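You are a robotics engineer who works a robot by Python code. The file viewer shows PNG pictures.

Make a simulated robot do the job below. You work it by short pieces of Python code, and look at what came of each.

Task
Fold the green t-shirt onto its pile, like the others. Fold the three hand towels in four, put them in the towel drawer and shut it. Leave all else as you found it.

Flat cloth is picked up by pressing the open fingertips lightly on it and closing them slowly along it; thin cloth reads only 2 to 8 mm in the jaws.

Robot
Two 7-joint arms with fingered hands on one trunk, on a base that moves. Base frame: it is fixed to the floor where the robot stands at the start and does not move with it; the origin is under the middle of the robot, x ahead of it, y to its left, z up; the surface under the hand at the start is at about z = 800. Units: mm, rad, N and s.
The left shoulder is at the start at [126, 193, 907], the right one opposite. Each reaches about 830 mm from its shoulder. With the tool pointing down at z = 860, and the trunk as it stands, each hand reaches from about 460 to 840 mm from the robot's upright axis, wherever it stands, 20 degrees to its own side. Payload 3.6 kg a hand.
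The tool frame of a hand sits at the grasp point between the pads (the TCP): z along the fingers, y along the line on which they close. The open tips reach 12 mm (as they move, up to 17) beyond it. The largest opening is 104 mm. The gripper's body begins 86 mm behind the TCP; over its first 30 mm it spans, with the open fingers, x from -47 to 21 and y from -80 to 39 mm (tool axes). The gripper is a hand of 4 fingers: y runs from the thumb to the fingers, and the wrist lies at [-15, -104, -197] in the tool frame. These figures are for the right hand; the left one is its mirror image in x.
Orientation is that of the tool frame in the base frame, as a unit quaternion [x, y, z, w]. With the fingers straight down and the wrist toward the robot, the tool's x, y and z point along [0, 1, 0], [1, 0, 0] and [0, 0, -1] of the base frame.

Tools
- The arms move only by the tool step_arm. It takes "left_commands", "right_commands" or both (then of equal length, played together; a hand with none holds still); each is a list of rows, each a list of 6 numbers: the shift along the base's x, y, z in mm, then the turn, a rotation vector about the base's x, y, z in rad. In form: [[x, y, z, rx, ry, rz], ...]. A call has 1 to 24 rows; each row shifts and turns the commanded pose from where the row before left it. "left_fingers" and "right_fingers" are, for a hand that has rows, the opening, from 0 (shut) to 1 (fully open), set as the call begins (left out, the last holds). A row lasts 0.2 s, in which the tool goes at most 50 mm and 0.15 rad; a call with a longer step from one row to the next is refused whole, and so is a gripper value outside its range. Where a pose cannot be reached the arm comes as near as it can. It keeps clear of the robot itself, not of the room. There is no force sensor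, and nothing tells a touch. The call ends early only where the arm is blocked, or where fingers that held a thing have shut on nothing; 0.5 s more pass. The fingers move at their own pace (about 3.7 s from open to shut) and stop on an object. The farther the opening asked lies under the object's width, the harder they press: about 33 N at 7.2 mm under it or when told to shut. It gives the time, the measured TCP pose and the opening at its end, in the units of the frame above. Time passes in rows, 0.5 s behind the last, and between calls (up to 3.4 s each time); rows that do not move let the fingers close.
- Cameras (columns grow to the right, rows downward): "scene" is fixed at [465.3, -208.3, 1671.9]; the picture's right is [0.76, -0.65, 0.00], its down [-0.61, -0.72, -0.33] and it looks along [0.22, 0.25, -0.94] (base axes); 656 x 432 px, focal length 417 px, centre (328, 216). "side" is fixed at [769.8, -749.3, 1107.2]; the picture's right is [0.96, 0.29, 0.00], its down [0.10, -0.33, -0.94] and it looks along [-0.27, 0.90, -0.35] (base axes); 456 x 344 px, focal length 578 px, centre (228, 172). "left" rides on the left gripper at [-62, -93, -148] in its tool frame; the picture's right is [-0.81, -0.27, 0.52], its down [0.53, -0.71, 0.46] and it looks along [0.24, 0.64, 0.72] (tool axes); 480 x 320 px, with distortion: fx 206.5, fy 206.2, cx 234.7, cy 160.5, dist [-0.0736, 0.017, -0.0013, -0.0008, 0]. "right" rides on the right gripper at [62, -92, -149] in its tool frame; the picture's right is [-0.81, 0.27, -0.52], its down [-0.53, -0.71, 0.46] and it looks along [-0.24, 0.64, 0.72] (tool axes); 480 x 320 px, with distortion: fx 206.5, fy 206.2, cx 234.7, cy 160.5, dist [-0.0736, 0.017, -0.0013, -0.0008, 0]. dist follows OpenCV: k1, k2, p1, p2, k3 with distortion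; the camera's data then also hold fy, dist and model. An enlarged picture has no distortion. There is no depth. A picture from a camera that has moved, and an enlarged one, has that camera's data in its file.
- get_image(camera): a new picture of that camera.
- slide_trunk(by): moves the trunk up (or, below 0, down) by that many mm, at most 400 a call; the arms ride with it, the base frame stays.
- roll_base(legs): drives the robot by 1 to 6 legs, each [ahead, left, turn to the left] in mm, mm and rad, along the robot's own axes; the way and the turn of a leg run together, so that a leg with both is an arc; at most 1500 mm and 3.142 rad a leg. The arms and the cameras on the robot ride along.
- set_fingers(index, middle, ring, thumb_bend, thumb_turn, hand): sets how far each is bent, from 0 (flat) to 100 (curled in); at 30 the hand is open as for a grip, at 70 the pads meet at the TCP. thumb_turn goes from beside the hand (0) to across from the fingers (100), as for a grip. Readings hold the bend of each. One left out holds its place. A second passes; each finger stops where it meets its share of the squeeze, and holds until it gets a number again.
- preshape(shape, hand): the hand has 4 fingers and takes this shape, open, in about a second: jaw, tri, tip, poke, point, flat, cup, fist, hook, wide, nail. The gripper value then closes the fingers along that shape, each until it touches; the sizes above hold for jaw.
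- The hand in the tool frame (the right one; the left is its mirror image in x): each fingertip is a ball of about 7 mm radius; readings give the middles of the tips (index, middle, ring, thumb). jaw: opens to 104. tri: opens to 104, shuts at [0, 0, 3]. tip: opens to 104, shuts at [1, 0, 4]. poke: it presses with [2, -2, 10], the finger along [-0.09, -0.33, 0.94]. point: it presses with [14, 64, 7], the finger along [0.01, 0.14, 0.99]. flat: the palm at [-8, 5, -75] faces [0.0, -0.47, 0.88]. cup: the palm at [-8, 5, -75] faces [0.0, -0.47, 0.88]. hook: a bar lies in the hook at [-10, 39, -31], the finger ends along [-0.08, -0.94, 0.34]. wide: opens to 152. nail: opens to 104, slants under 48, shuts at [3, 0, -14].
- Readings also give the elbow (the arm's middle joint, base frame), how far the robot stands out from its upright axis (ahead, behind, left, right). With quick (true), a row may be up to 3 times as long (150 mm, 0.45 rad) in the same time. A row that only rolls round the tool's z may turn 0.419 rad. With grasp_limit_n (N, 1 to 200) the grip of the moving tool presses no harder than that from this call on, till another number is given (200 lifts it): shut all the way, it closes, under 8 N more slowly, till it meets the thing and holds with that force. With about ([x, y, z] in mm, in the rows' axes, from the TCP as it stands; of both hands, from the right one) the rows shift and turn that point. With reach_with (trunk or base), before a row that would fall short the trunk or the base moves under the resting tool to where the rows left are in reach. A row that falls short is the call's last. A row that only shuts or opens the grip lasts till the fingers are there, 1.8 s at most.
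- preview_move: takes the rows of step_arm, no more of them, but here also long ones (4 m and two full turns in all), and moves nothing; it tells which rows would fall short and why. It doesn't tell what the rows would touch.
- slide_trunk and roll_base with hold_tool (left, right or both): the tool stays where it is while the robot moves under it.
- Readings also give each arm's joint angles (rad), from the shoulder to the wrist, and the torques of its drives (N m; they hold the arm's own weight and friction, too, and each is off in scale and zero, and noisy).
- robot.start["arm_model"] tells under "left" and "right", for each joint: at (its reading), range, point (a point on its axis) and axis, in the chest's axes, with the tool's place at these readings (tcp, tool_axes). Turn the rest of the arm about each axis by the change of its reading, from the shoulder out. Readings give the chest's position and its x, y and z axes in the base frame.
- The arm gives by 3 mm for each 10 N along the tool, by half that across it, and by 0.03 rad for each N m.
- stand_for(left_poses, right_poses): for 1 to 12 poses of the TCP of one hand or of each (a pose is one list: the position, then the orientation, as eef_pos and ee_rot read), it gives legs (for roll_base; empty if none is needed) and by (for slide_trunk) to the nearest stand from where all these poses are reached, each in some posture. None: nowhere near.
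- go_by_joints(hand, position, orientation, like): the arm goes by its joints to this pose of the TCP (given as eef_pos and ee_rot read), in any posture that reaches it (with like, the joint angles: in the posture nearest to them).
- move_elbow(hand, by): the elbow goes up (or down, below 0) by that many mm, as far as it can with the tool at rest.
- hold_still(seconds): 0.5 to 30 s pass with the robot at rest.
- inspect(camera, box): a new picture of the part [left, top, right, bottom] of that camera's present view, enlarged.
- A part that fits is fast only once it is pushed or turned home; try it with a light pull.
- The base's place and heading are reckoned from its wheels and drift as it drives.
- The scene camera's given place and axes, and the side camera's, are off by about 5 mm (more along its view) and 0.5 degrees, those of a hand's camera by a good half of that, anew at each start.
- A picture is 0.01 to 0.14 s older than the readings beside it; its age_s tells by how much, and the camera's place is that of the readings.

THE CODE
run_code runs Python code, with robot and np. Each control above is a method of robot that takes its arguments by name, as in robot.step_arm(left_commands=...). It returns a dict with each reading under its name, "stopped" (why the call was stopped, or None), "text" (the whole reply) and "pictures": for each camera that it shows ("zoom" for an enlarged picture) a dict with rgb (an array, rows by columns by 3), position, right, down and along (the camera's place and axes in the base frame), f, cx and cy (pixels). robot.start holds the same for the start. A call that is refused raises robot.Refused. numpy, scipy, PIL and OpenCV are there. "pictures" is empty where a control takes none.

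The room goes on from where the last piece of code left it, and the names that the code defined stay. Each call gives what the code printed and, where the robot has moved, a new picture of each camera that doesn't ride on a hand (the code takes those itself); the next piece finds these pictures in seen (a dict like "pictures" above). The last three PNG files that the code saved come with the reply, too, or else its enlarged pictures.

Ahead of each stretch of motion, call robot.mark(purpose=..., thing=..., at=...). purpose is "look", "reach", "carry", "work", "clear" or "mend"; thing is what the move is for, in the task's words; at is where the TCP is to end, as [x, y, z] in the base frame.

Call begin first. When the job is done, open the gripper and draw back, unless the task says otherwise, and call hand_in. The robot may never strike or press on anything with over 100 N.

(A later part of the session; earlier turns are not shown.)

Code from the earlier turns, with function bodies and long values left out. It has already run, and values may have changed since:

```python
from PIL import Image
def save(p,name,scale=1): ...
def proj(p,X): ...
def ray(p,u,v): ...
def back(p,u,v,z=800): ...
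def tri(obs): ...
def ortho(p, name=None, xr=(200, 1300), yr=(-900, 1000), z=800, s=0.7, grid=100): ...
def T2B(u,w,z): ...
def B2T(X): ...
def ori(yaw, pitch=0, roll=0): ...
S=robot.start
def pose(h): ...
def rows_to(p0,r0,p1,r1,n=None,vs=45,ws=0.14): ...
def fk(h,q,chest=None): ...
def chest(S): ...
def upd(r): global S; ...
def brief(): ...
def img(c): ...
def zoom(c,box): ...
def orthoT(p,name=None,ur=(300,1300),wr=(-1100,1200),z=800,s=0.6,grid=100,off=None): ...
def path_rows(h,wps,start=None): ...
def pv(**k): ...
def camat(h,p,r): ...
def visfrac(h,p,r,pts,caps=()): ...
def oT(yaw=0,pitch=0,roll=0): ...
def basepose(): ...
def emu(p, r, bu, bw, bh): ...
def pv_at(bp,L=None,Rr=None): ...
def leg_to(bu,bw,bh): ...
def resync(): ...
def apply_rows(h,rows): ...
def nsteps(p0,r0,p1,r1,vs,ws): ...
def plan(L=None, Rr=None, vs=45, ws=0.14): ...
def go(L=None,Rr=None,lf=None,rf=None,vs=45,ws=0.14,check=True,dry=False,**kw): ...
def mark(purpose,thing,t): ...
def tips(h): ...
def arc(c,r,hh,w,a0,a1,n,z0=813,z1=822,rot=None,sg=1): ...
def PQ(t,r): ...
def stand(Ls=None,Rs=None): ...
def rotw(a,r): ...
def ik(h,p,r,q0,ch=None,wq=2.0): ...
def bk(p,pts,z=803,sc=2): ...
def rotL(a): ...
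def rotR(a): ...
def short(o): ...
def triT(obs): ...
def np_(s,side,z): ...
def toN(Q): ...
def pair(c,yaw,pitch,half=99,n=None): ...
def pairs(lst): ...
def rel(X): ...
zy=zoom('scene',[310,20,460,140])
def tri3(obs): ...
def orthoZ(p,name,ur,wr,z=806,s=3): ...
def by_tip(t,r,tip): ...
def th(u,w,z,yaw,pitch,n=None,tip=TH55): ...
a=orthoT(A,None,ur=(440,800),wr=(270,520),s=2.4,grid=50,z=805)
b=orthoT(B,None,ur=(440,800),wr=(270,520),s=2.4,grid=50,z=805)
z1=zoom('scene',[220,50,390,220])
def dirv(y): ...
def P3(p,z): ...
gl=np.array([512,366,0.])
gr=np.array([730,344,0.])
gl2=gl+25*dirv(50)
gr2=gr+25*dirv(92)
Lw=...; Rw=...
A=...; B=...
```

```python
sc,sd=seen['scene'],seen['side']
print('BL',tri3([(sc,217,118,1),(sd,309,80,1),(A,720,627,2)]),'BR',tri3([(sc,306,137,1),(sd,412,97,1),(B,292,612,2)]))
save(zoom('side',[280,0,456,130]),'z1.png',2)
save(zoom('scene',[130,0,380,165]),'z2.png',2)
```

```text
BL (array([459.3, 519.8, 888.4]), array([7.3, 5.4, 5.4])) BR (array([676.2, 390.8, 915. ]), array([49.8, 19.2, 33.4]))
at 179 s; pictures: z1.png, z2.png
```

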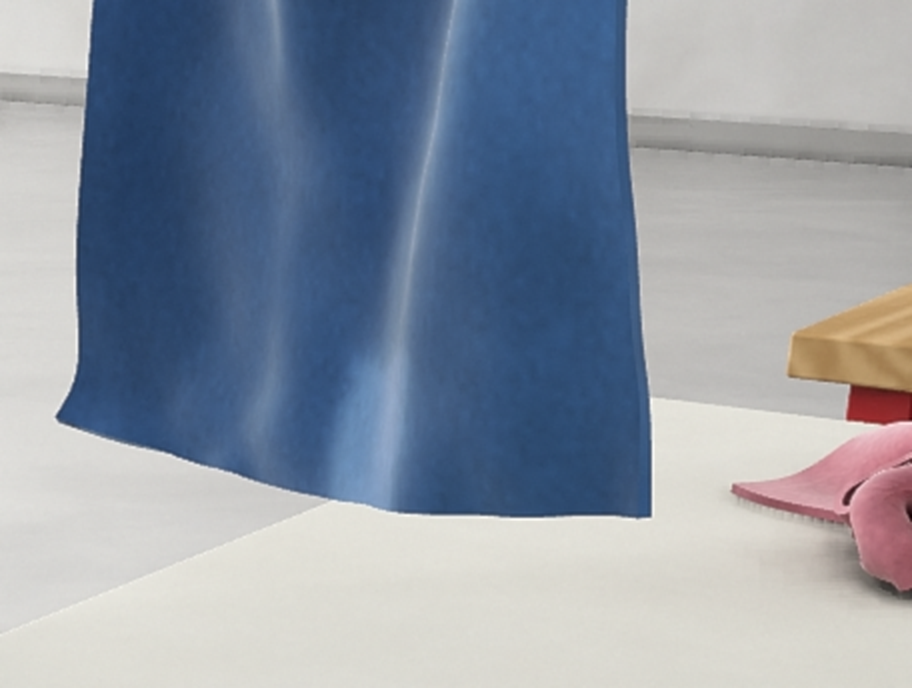

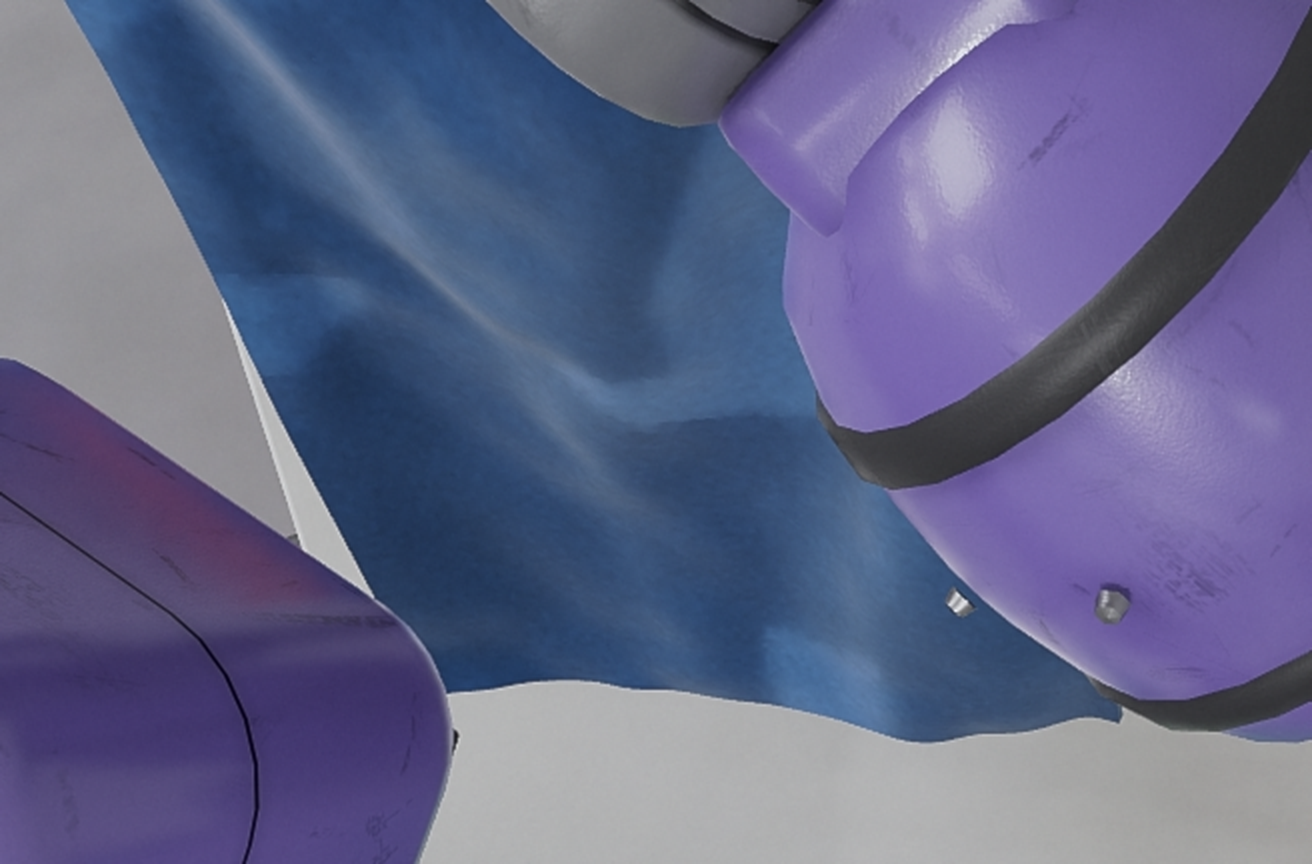

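```python
mark('carry','blue hand towel',(500,-153,1240))
upd(robot.roll_base(legs=[leg_to(0,-30,0)]));resync();brief();print(basepose())
A=img('left');B=img('right');save(A,'left.png',2);save(B,'right.png',2)
```

```text
left T [ 539.3   75.2 1309.8] B [533.7, -108.2, 1309.8] open 0.0 q [ 2.81  0.58 -1.27  1.6   1.31 -1.7   0.96] elb [ 296.  311. 1288.]
right T [ 538.4 -169.2 1309.3] B [451.6, -338.4, 1309.3] open 0.0 q [ 2.61  0.59 -0.98  1.63  1.14 -1.86  0.85] elb [ 320. -376. 1249.]
base [-2.3, -29.4, -0.345] chest [54.8, -50.8, 1119.7] [0.7978, -0.2846, -0.5316] trunk [-341.0, 195.0] out [570.0, 280.0, 420.0, 420.0] clock 182.3
(np.float64(7.596125164101394), np.float64(-28.494716746991983), np.float64(-0.36704393201340224))
at 182 s; pictures: scene, side, left.png, right.png
```

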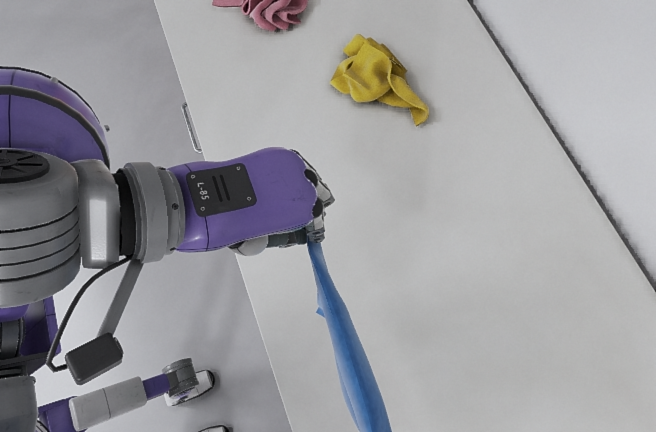

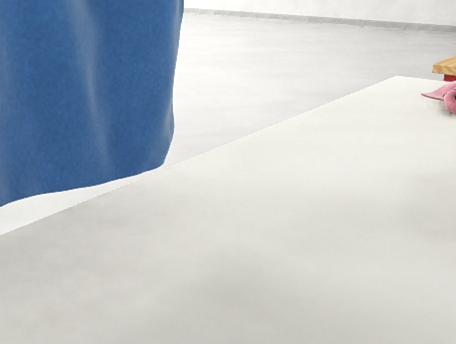

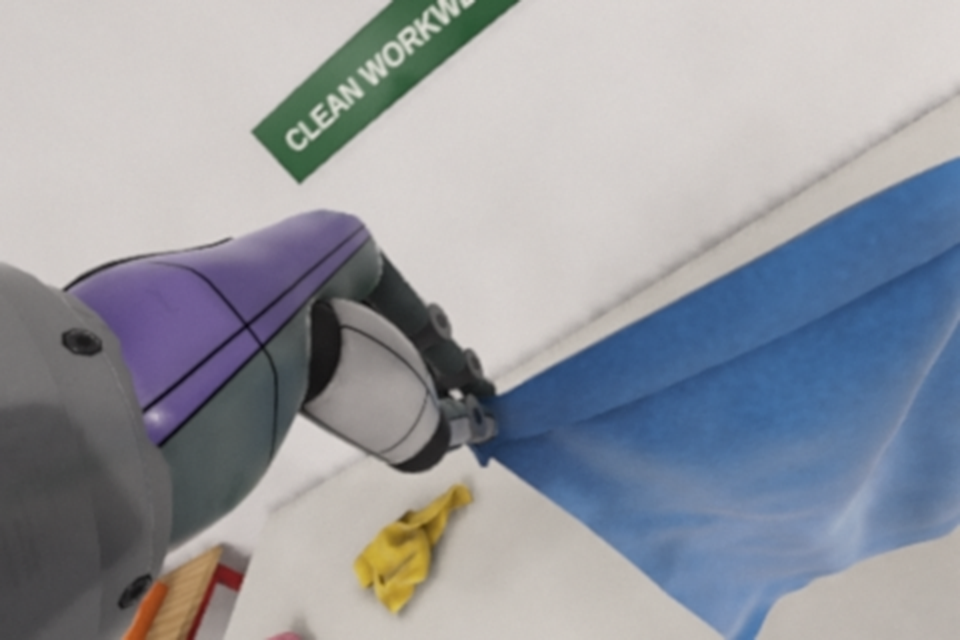

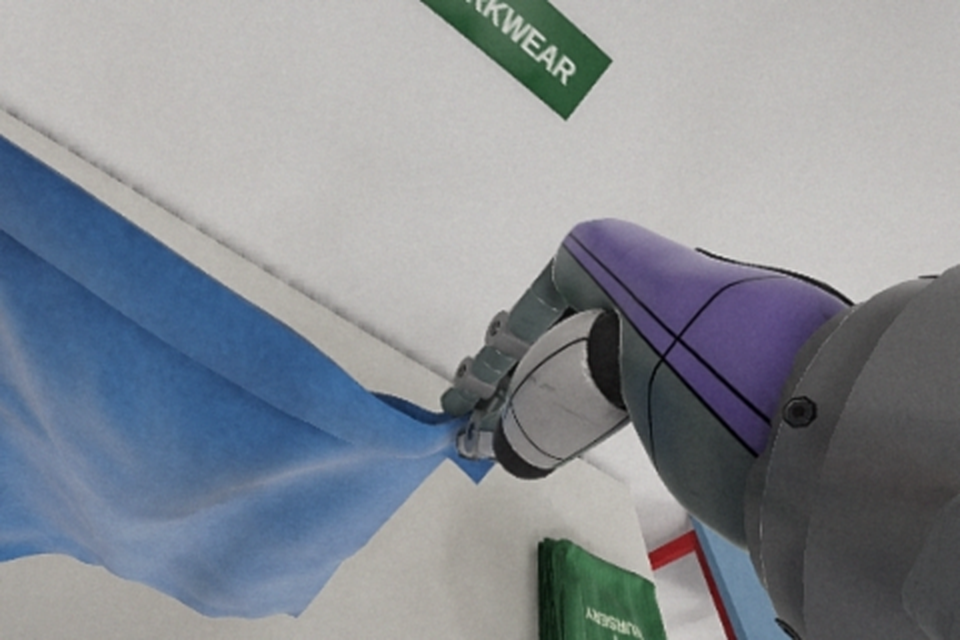

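```python
print(S['left_fingertips'],S['right_fingertips'])
mark('work','blue hand towel',(775,-151,985))
Lw,Rw=pairs([((490,-32,1270),0,18,120,3),((478,-30,1240),0,18,120,2),((505,-30,1220),0,18,120,1),((565,-30,1185),0,16,120,2),((635,-30,1130),0,15,120,3),((705,-30,1060),0,15,120,3),((770,-30,992),0,15,120,4)])
if go(Lw,Rw,dry=True):
    go(Lw,Rw);print(S['left_fingertips'],S['right_fingertips'])
    A=img('left');B=img('right');save(A,'left.png',2);save(B,'right.png',2)
    orthoT(img('scene'),'o1.png',ur=(400,850),wr=(-250,200),s=2,grid=50,z=805)
```

```text
[[-7.4, 1.4, 3.8], [11.1, -2.6, 3.2], [27.9, 0.2, -0.3], [-0.4, -12.4, 2.3]] [[6.0, -2.0, 3.1], [-12.5, 3.9, 4.3], [-27.8, -0.4, 0.2], [-8.4, -14.5, 2.2]]
18 ['every row is in reach']
left at [770.4  89.7 991.8] err [ 0.4 -0.3 -0.2] ang 0.2 open 0.0
right at [ 770.4 -150.5  992. ] err [ 0.4 -0.5 -0. ] ang 0.2 open 0.0
[[-7.4, 1.4, 3.8], [11.1, -2.6, 3.2], [27.9, 0.2, -0.3], [-0.4, -12.4, 2.3]] [[5.7, -1.3, 2.1], [-12.5, 3.6, 5.4], [-27.8, -0.4, 0.2], [-8.0, -14.1, 3.0]]
at 187 s; pictures: scene, side, left.png, right.png, o1.png
```

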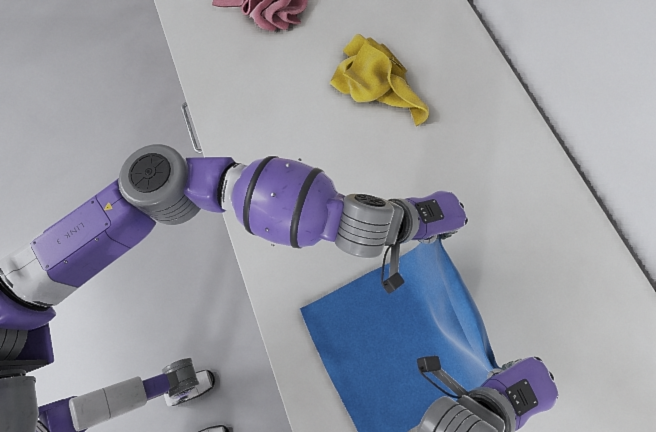

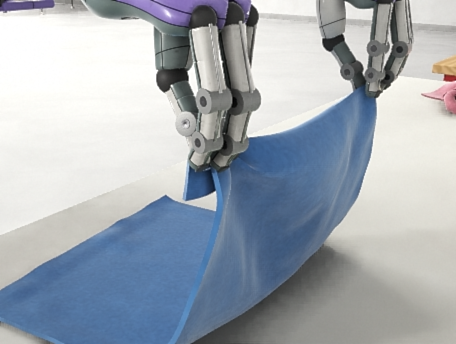

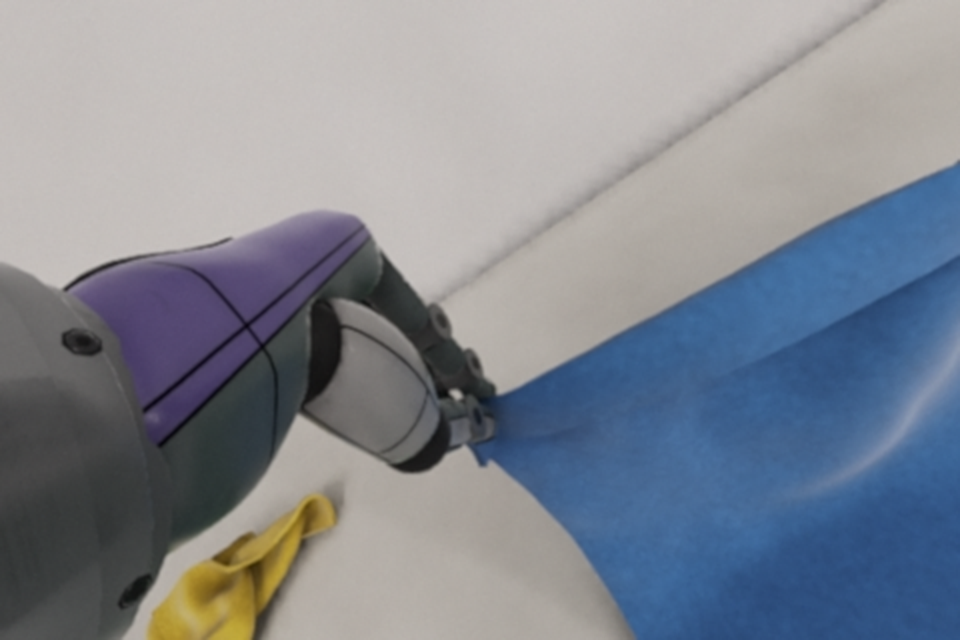

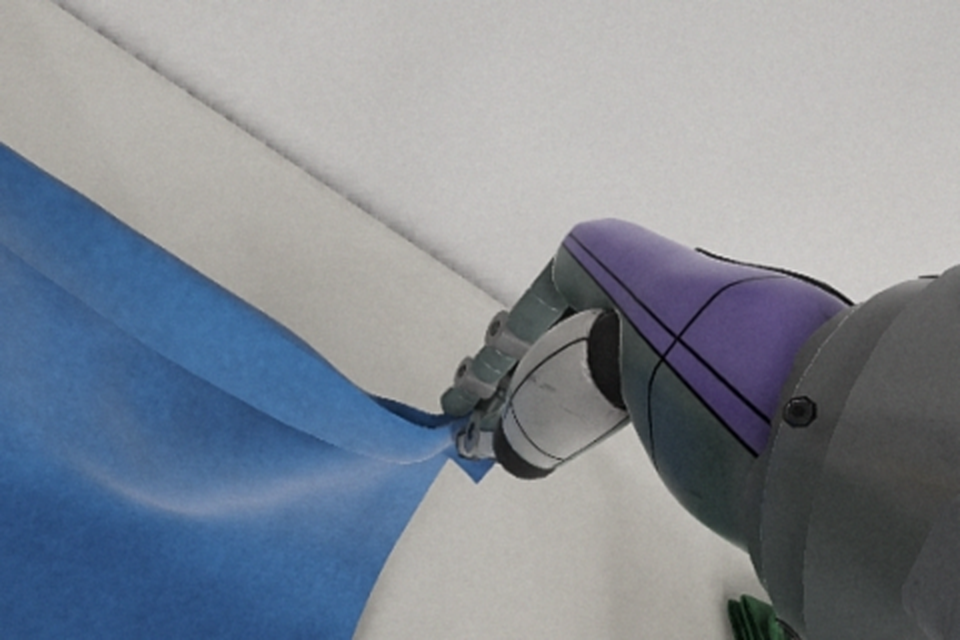

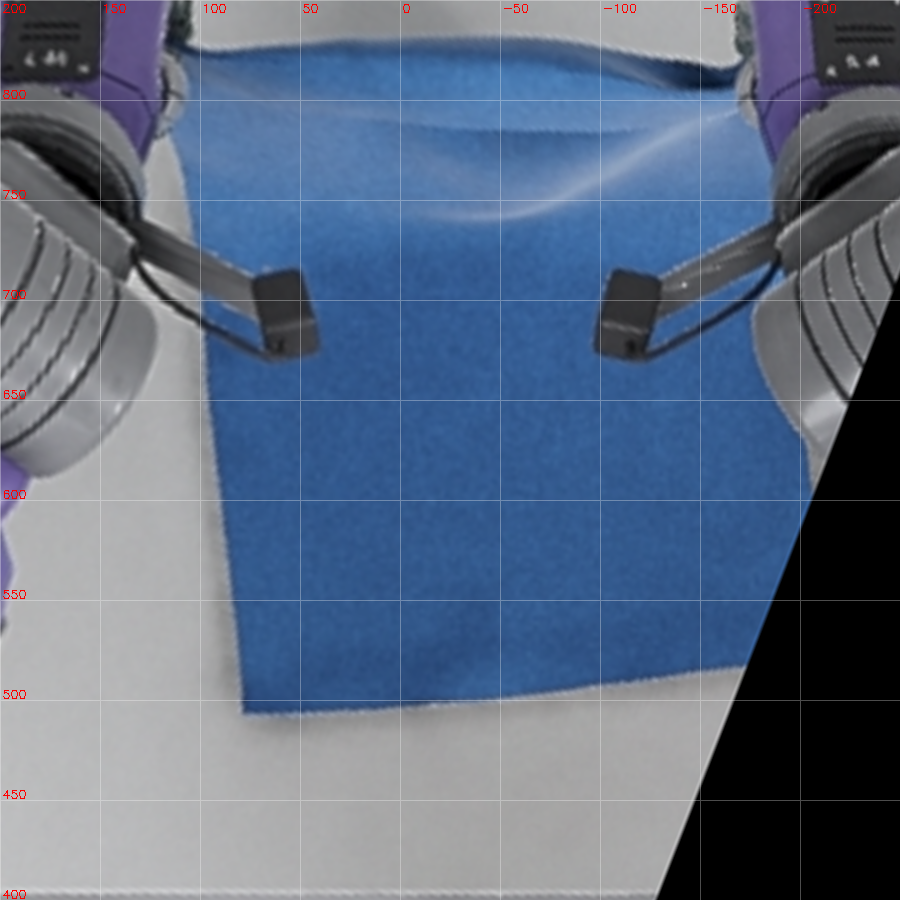

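```python
print('yellow tail',bk(A,[(333,528)],805),bk(zy,[(880,765)],805),'back edge',bk(A,[(440,303),(880,3)],800),bk(B,[(60,3),(500,303)],800))
Lw,Rw=pairs([((725,-40,985),3,14,121,3),((660,-50,950),5,12,122,3),((612,-56,905),6,8,122,3),((590,-58,870),6,4,122,2)])
go(Lw,Rw);brief()
A=img('left');B=img('right');save(A,'left.png',2);save(B,'right.png',2)
orthoT(img('scene'),'o1.png',ur=(400,850),wr=(-250,200),s=2,grid=50,z=805)
```

```text
yellow tail [[900.1 394.2 805. ]] [[898.2 380.8 805. ]] back edge [[1206.6  214.6  800. ]
 [1211.6 -504.9  800. ]] [[1215.3  444.4  800. ]
 [1209.6 -277.6  800. ]]
left at [577.3  62.9 870.5] err [ 0.  -0.4  0.5] ang 0.3 open 0.0
right at [ 603.5 -179.3  870.1] err [0.8 0.  0.1] ang 0.2 open 0.0
left T [577.3  62.9 870.5] B [565.4, -132.4, 870.5] open 0.0 q [ 2.06  0.67 -1.64  1.94  0.76 -1.39  1.49] elb [ 350.  332. 1087.]
right T [ 603.5 -179.3  870.1] B [509.7, -369.6, 870.1] open 0.0 q [ 1.87  0.83 -1.38  1.86  0.81 -1.19  1.  ] elb [ 310. -434. 1053.]
base [-2.4, -29.3, -0.345] chest [55.1, -50.8, 1119.1] [0.7973, -0.2846, -0.5323] trunk [-341.0, 195.0] out [640.0, 280.0, 420.0, 470.0] clock 190.8
at 191 s; pictures: scene, side, left.png, right.png, o1.png
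```

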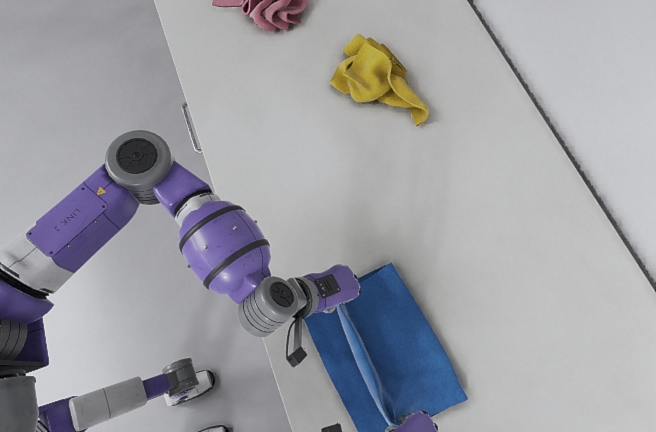

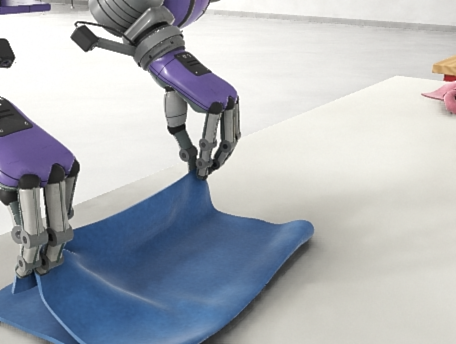

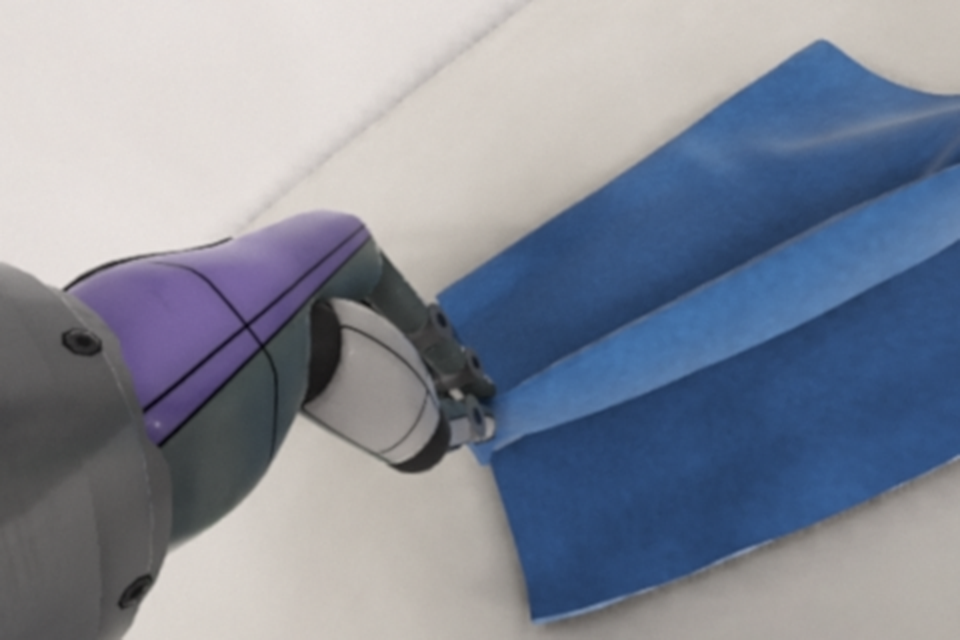

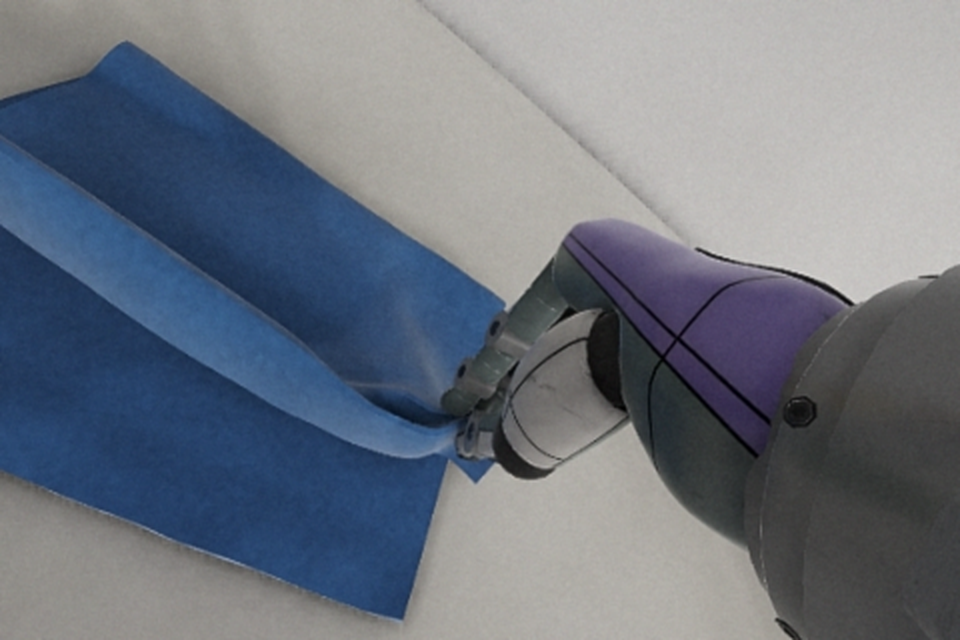

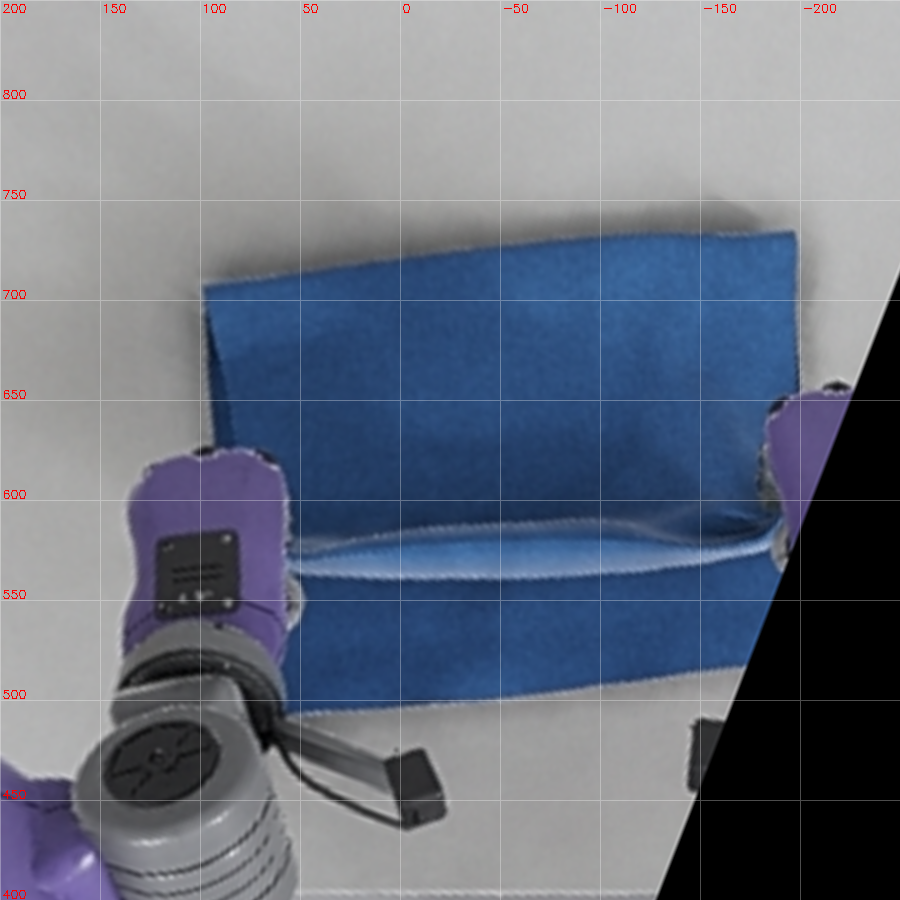

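```python
print('BL',bk(A,[(533,621),(492,470)],804),'BR',bk(B,[(403,619),(445,470)],804))
print('nose L',triT([(A,438,297),(B,127,41)]),'nose R',triT([(A,822,40),(B,503,303)]))
print(bk(A,[(438,297),(822,40)],820),bk(B,[(127,41),(503,303)],820))
save(zoom('side',[0,130,330,344]),'z1.png',3)
save(zoom('left',[200,170,300,260]),'z2.png',2);save(zoom('right',[180,180,280,260]),'z3.png',2)
```

```text
BL [[496.5  86.1 804. ]
 [571.7  92.  804. ]] BR [[ 529.8 -217.8  804. ]
 [ 603.8 -208.3  804. ]]
nose L (array([703.4,  99. , 824.1]), array([0.4, 0.4])) nose R (array([ 728.1, -191.4,  825.3]), array([0.5, 0.5]))
[[ 707.5  101.2  820. ]
 [ 734.2 -196.2  820. ]] [[ 708.6  104.4  820. ]
 [ 735.5 -193.3  820. ]]
at 191 s; pictures: z1.png, z2.png, z3.png
```

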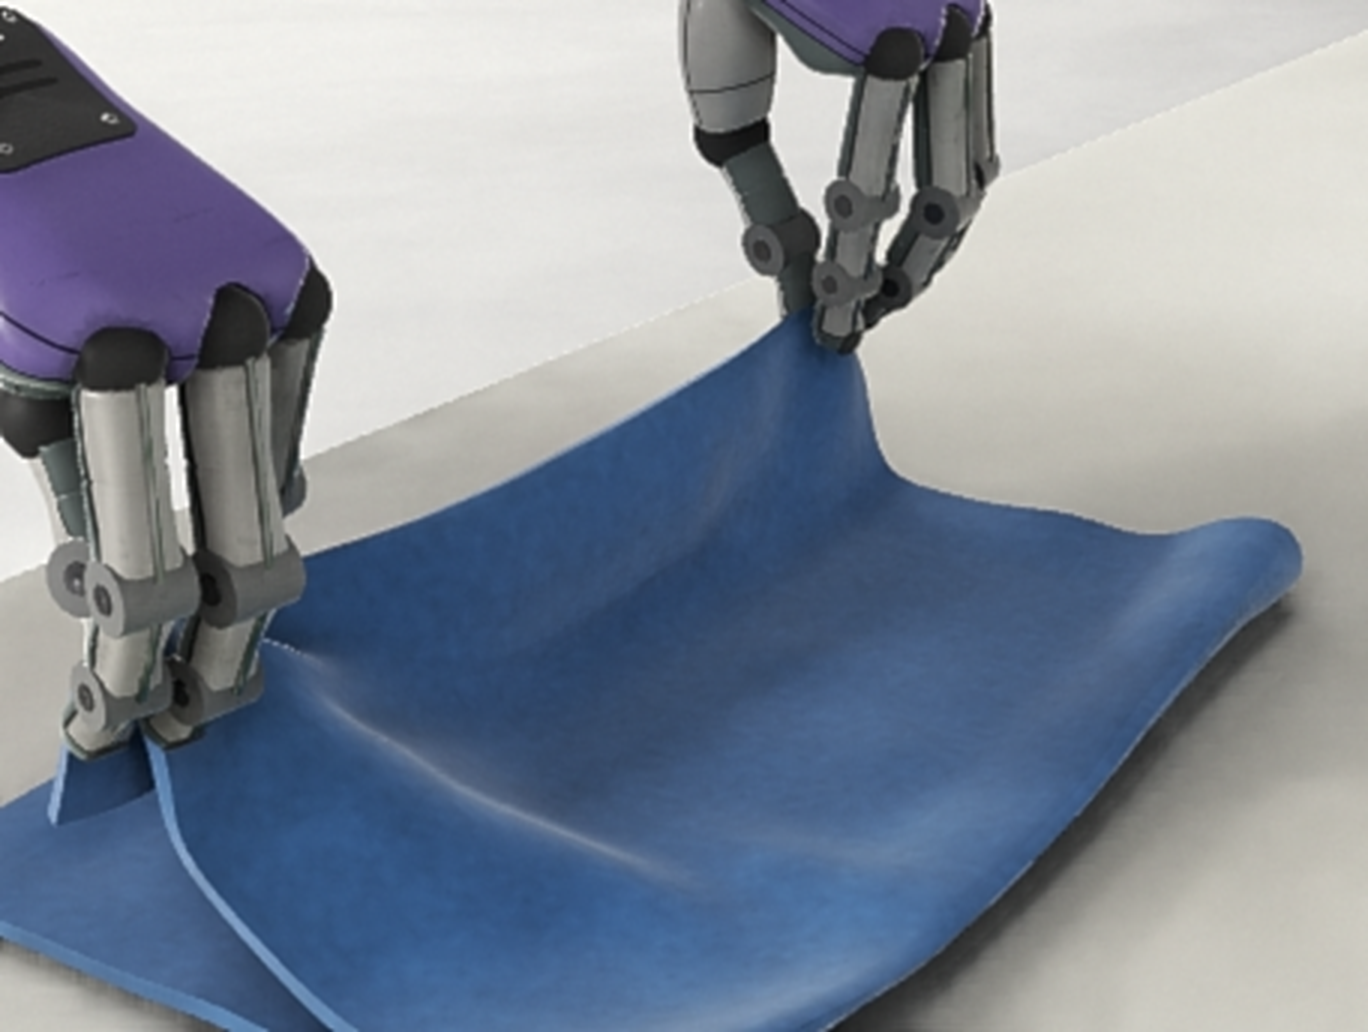

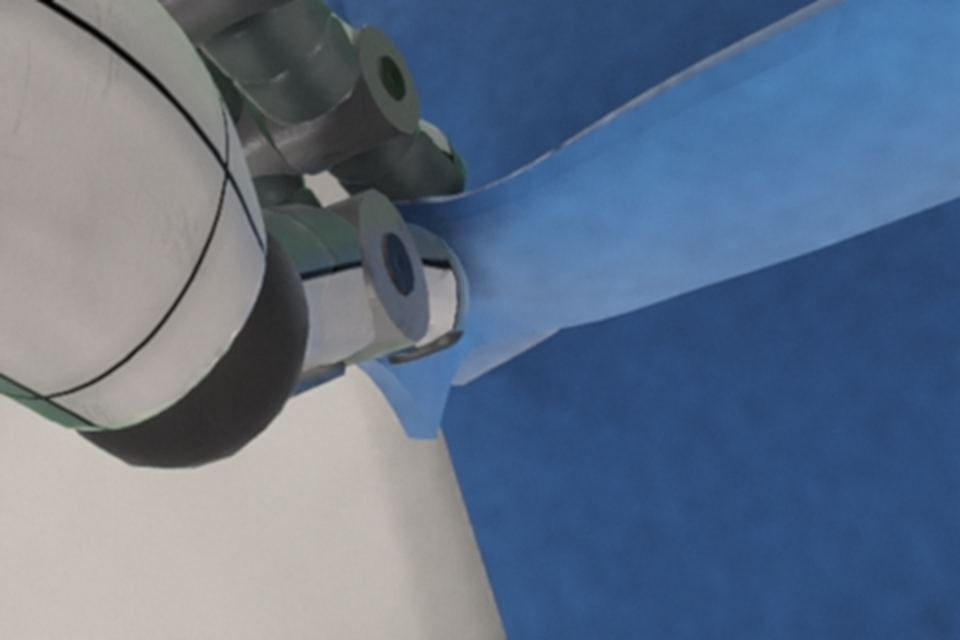

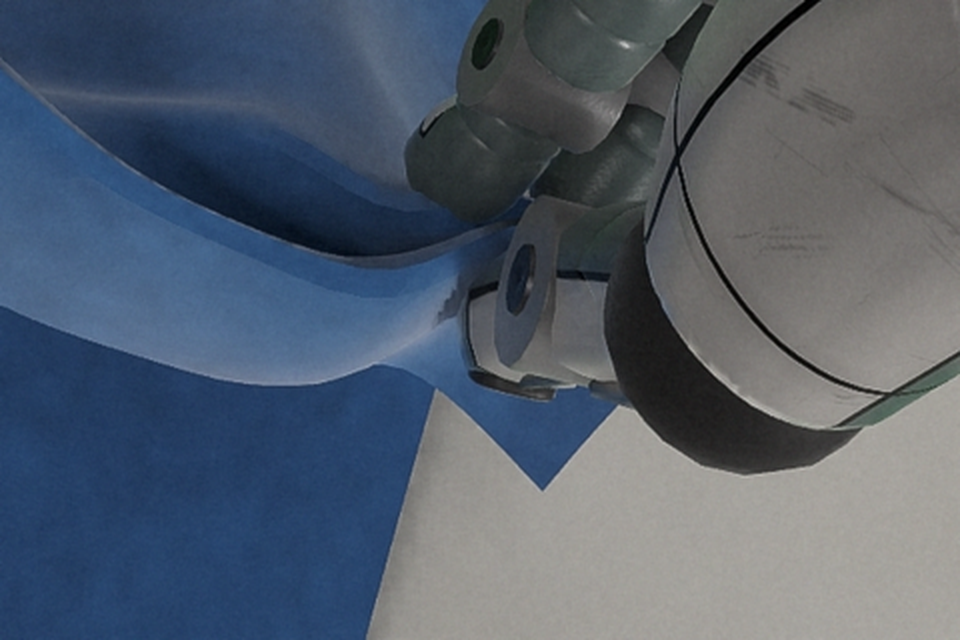

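```python
E0=np.array([513,-66,0.]);yw=6.3
def at(s,z,E=None,y=None): p=(E0 if E is None else E)+s*dirv(yw if y is None else y);return (p[0],p[1],z)
Lw,Rw=pairs([(at(80,845),yw,8,123,2),(at(78,830),yw,12,123,2),(at(50,830),yw,12,123,3)])
go(Lw,Rw)
A=img('left');B=img('right');save(A,'left.png',2);save(B,'right.png',2)
orthoT(img('scene'),'o1.png',ur=(400,850),wr=(-250,200),s=2,grid=50,z=805)
```

```text
left at [549.3  61.1 830.4] err [ 0.1 -0.6  0.4] ang 0.3 open 0.0
right at [ 576.2 -182.6  831. ] err [-0.   0.2  1. ] ang 0.1 open 0.0
at 193 s; pictures: scene, side, left.png, right.png, o1.png
```

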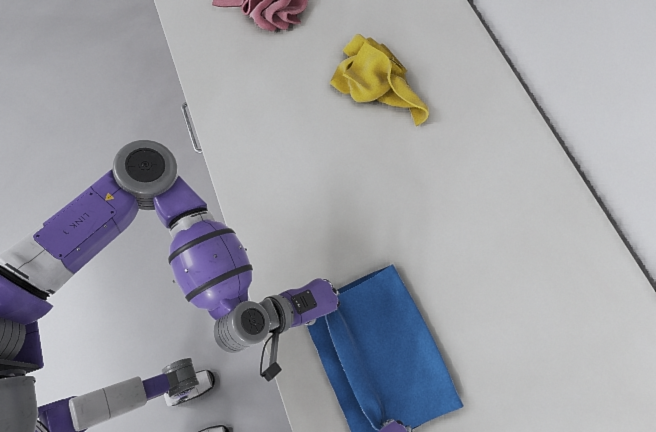

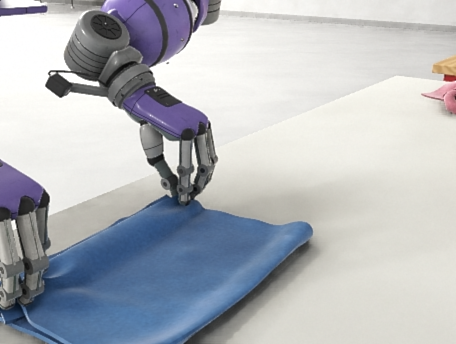

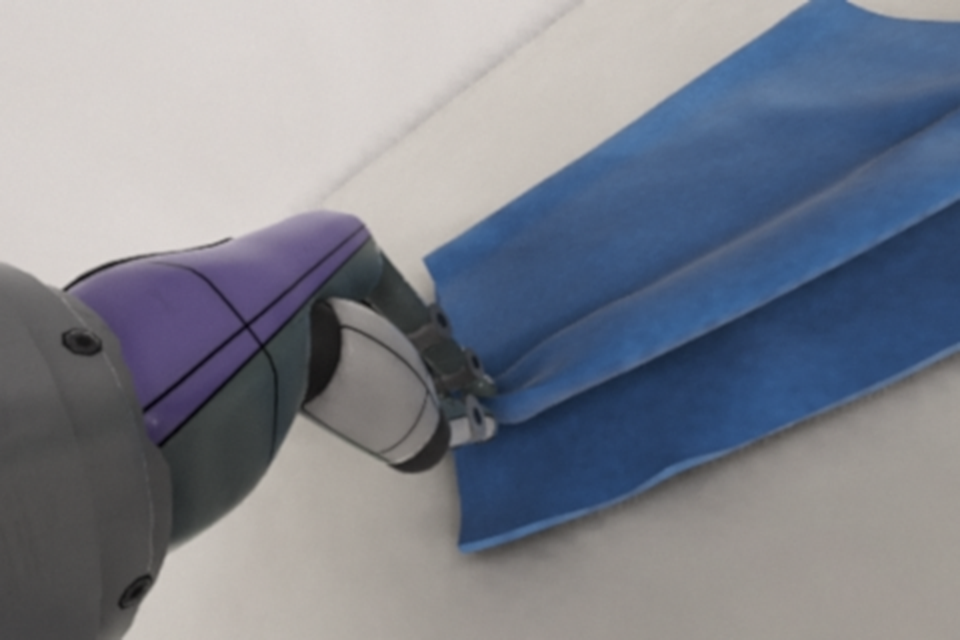

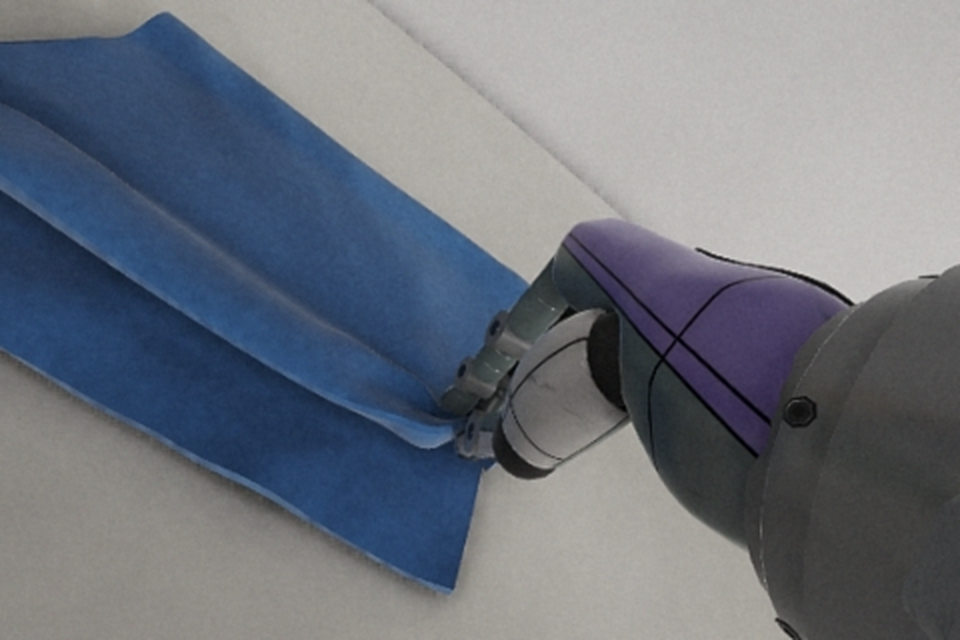

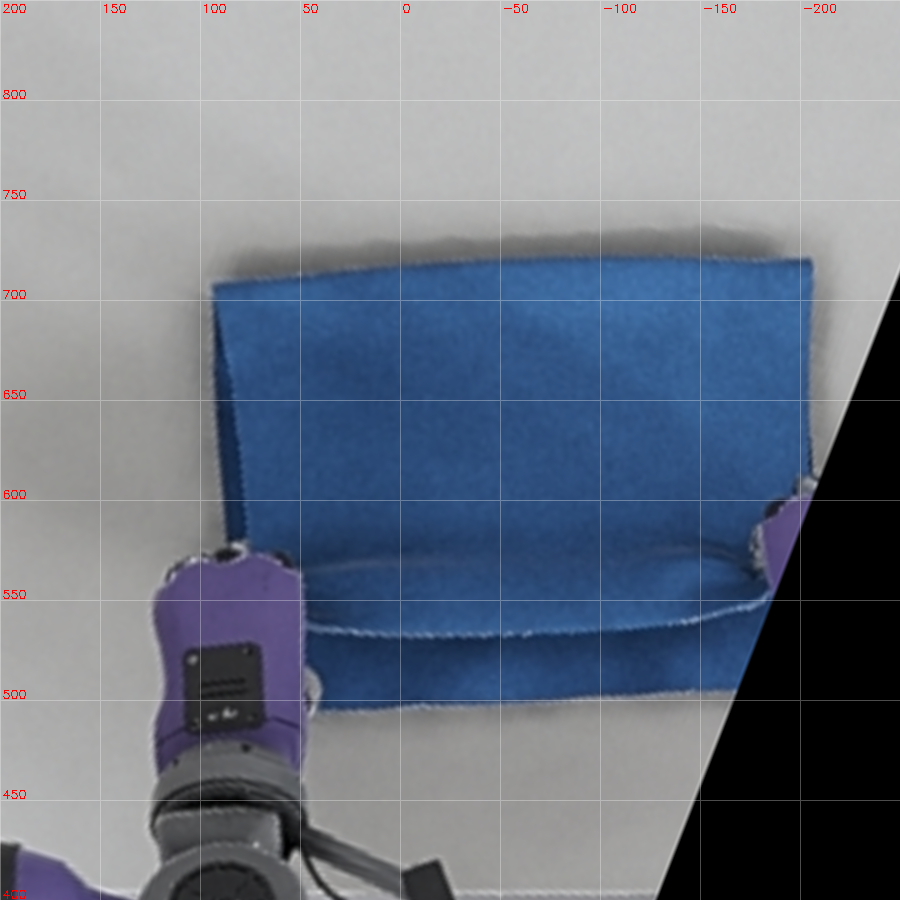

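```python
save(zoom('side',[0,170,260,344]),'z1.png',3)
save(zoom('left',[190,160,400,290]),'z2.png',2);save(zoom('right',[90,160,280,300]),'z3.png',2)
```

```text
at 193 s; pictures: z1.png, z2.png, z3.png
```

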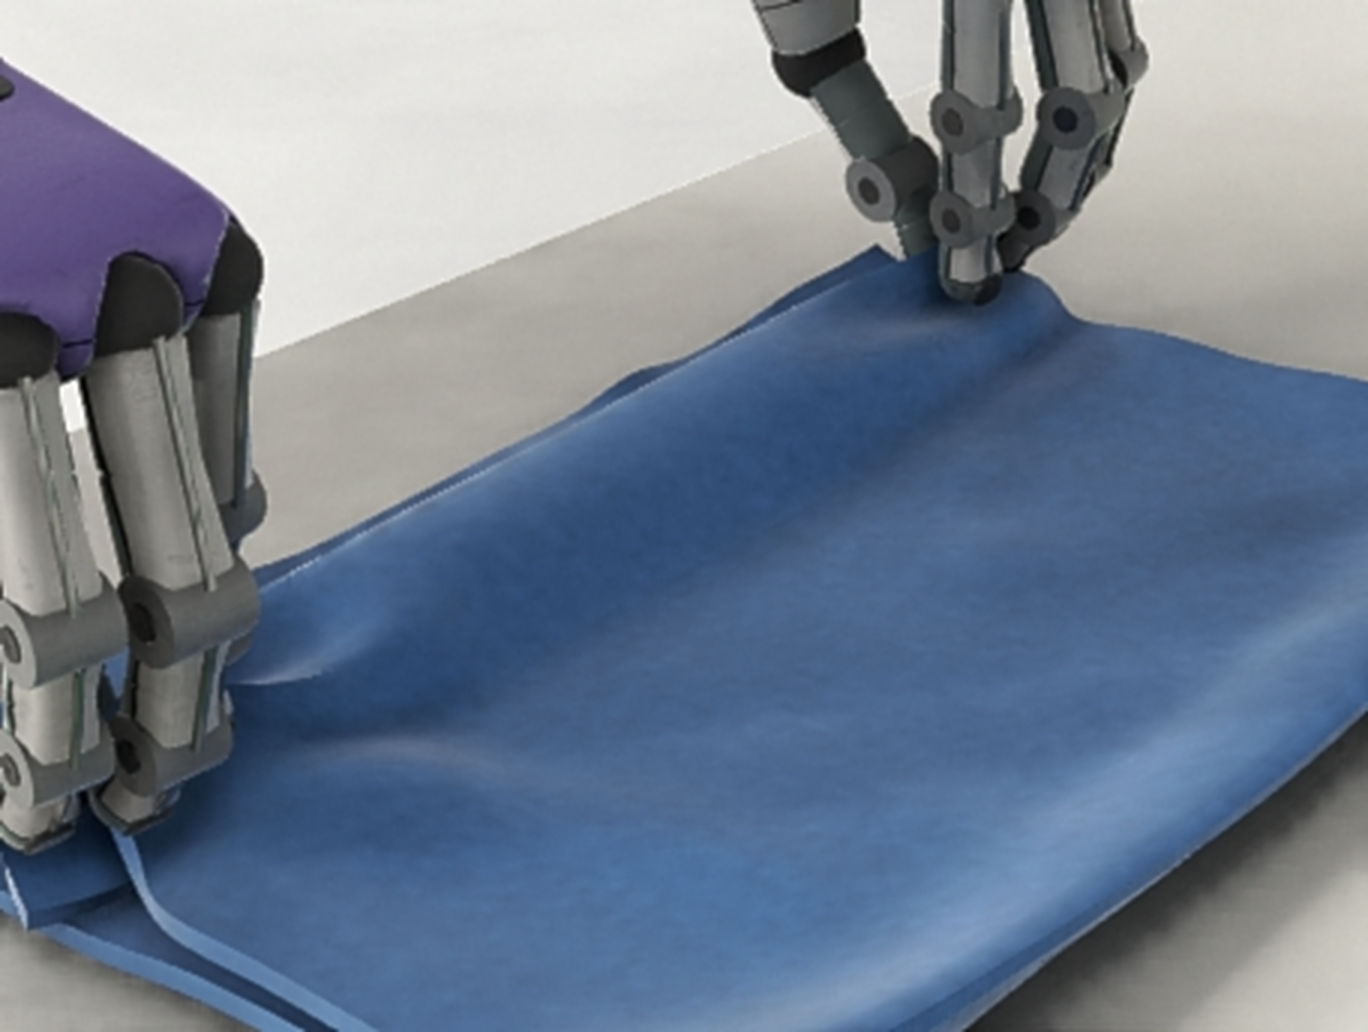

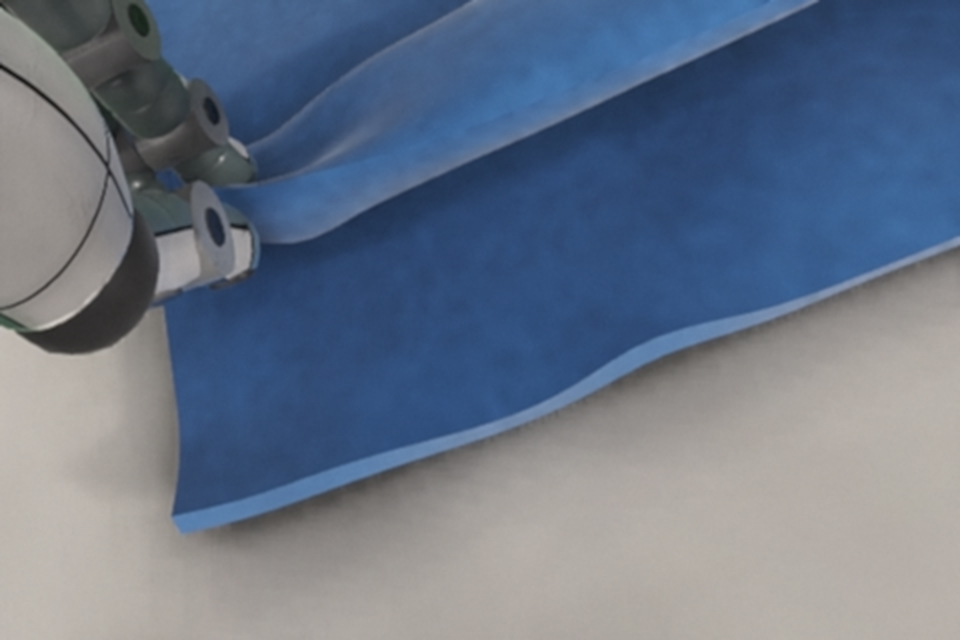

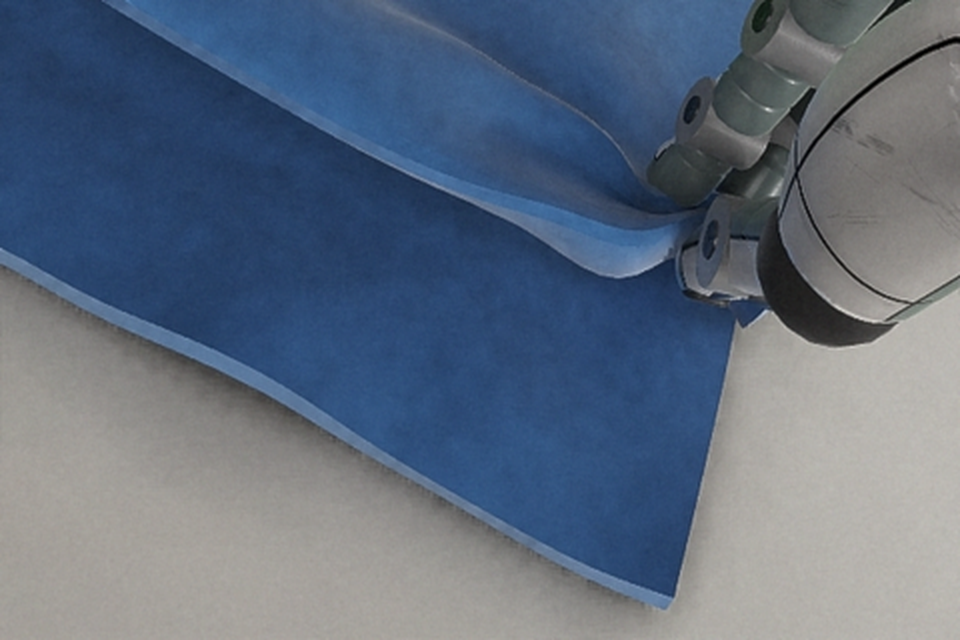

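```python
go([((551,63,856),oT(4,-22),5)],[((574,-182,856),oT(4,-22),5)])
save(zoom('side',[0,130,300,344]),'z1.png',3)
A=img('left');B=img('right');save(A,'left.png',2);save(B,'right.png',2)
```

```text
left at [551.1  61.9 856.5] err [ 0.1 -1.1  0.5] ang 0.2 open 0.0
right at [ 573.7 -182.1  857.3] err [-0.3 -0.1  1.3] ang 0.2 open 0.0
at 194 s; pictures: scene, side, z1.png, left.png, right.png
```

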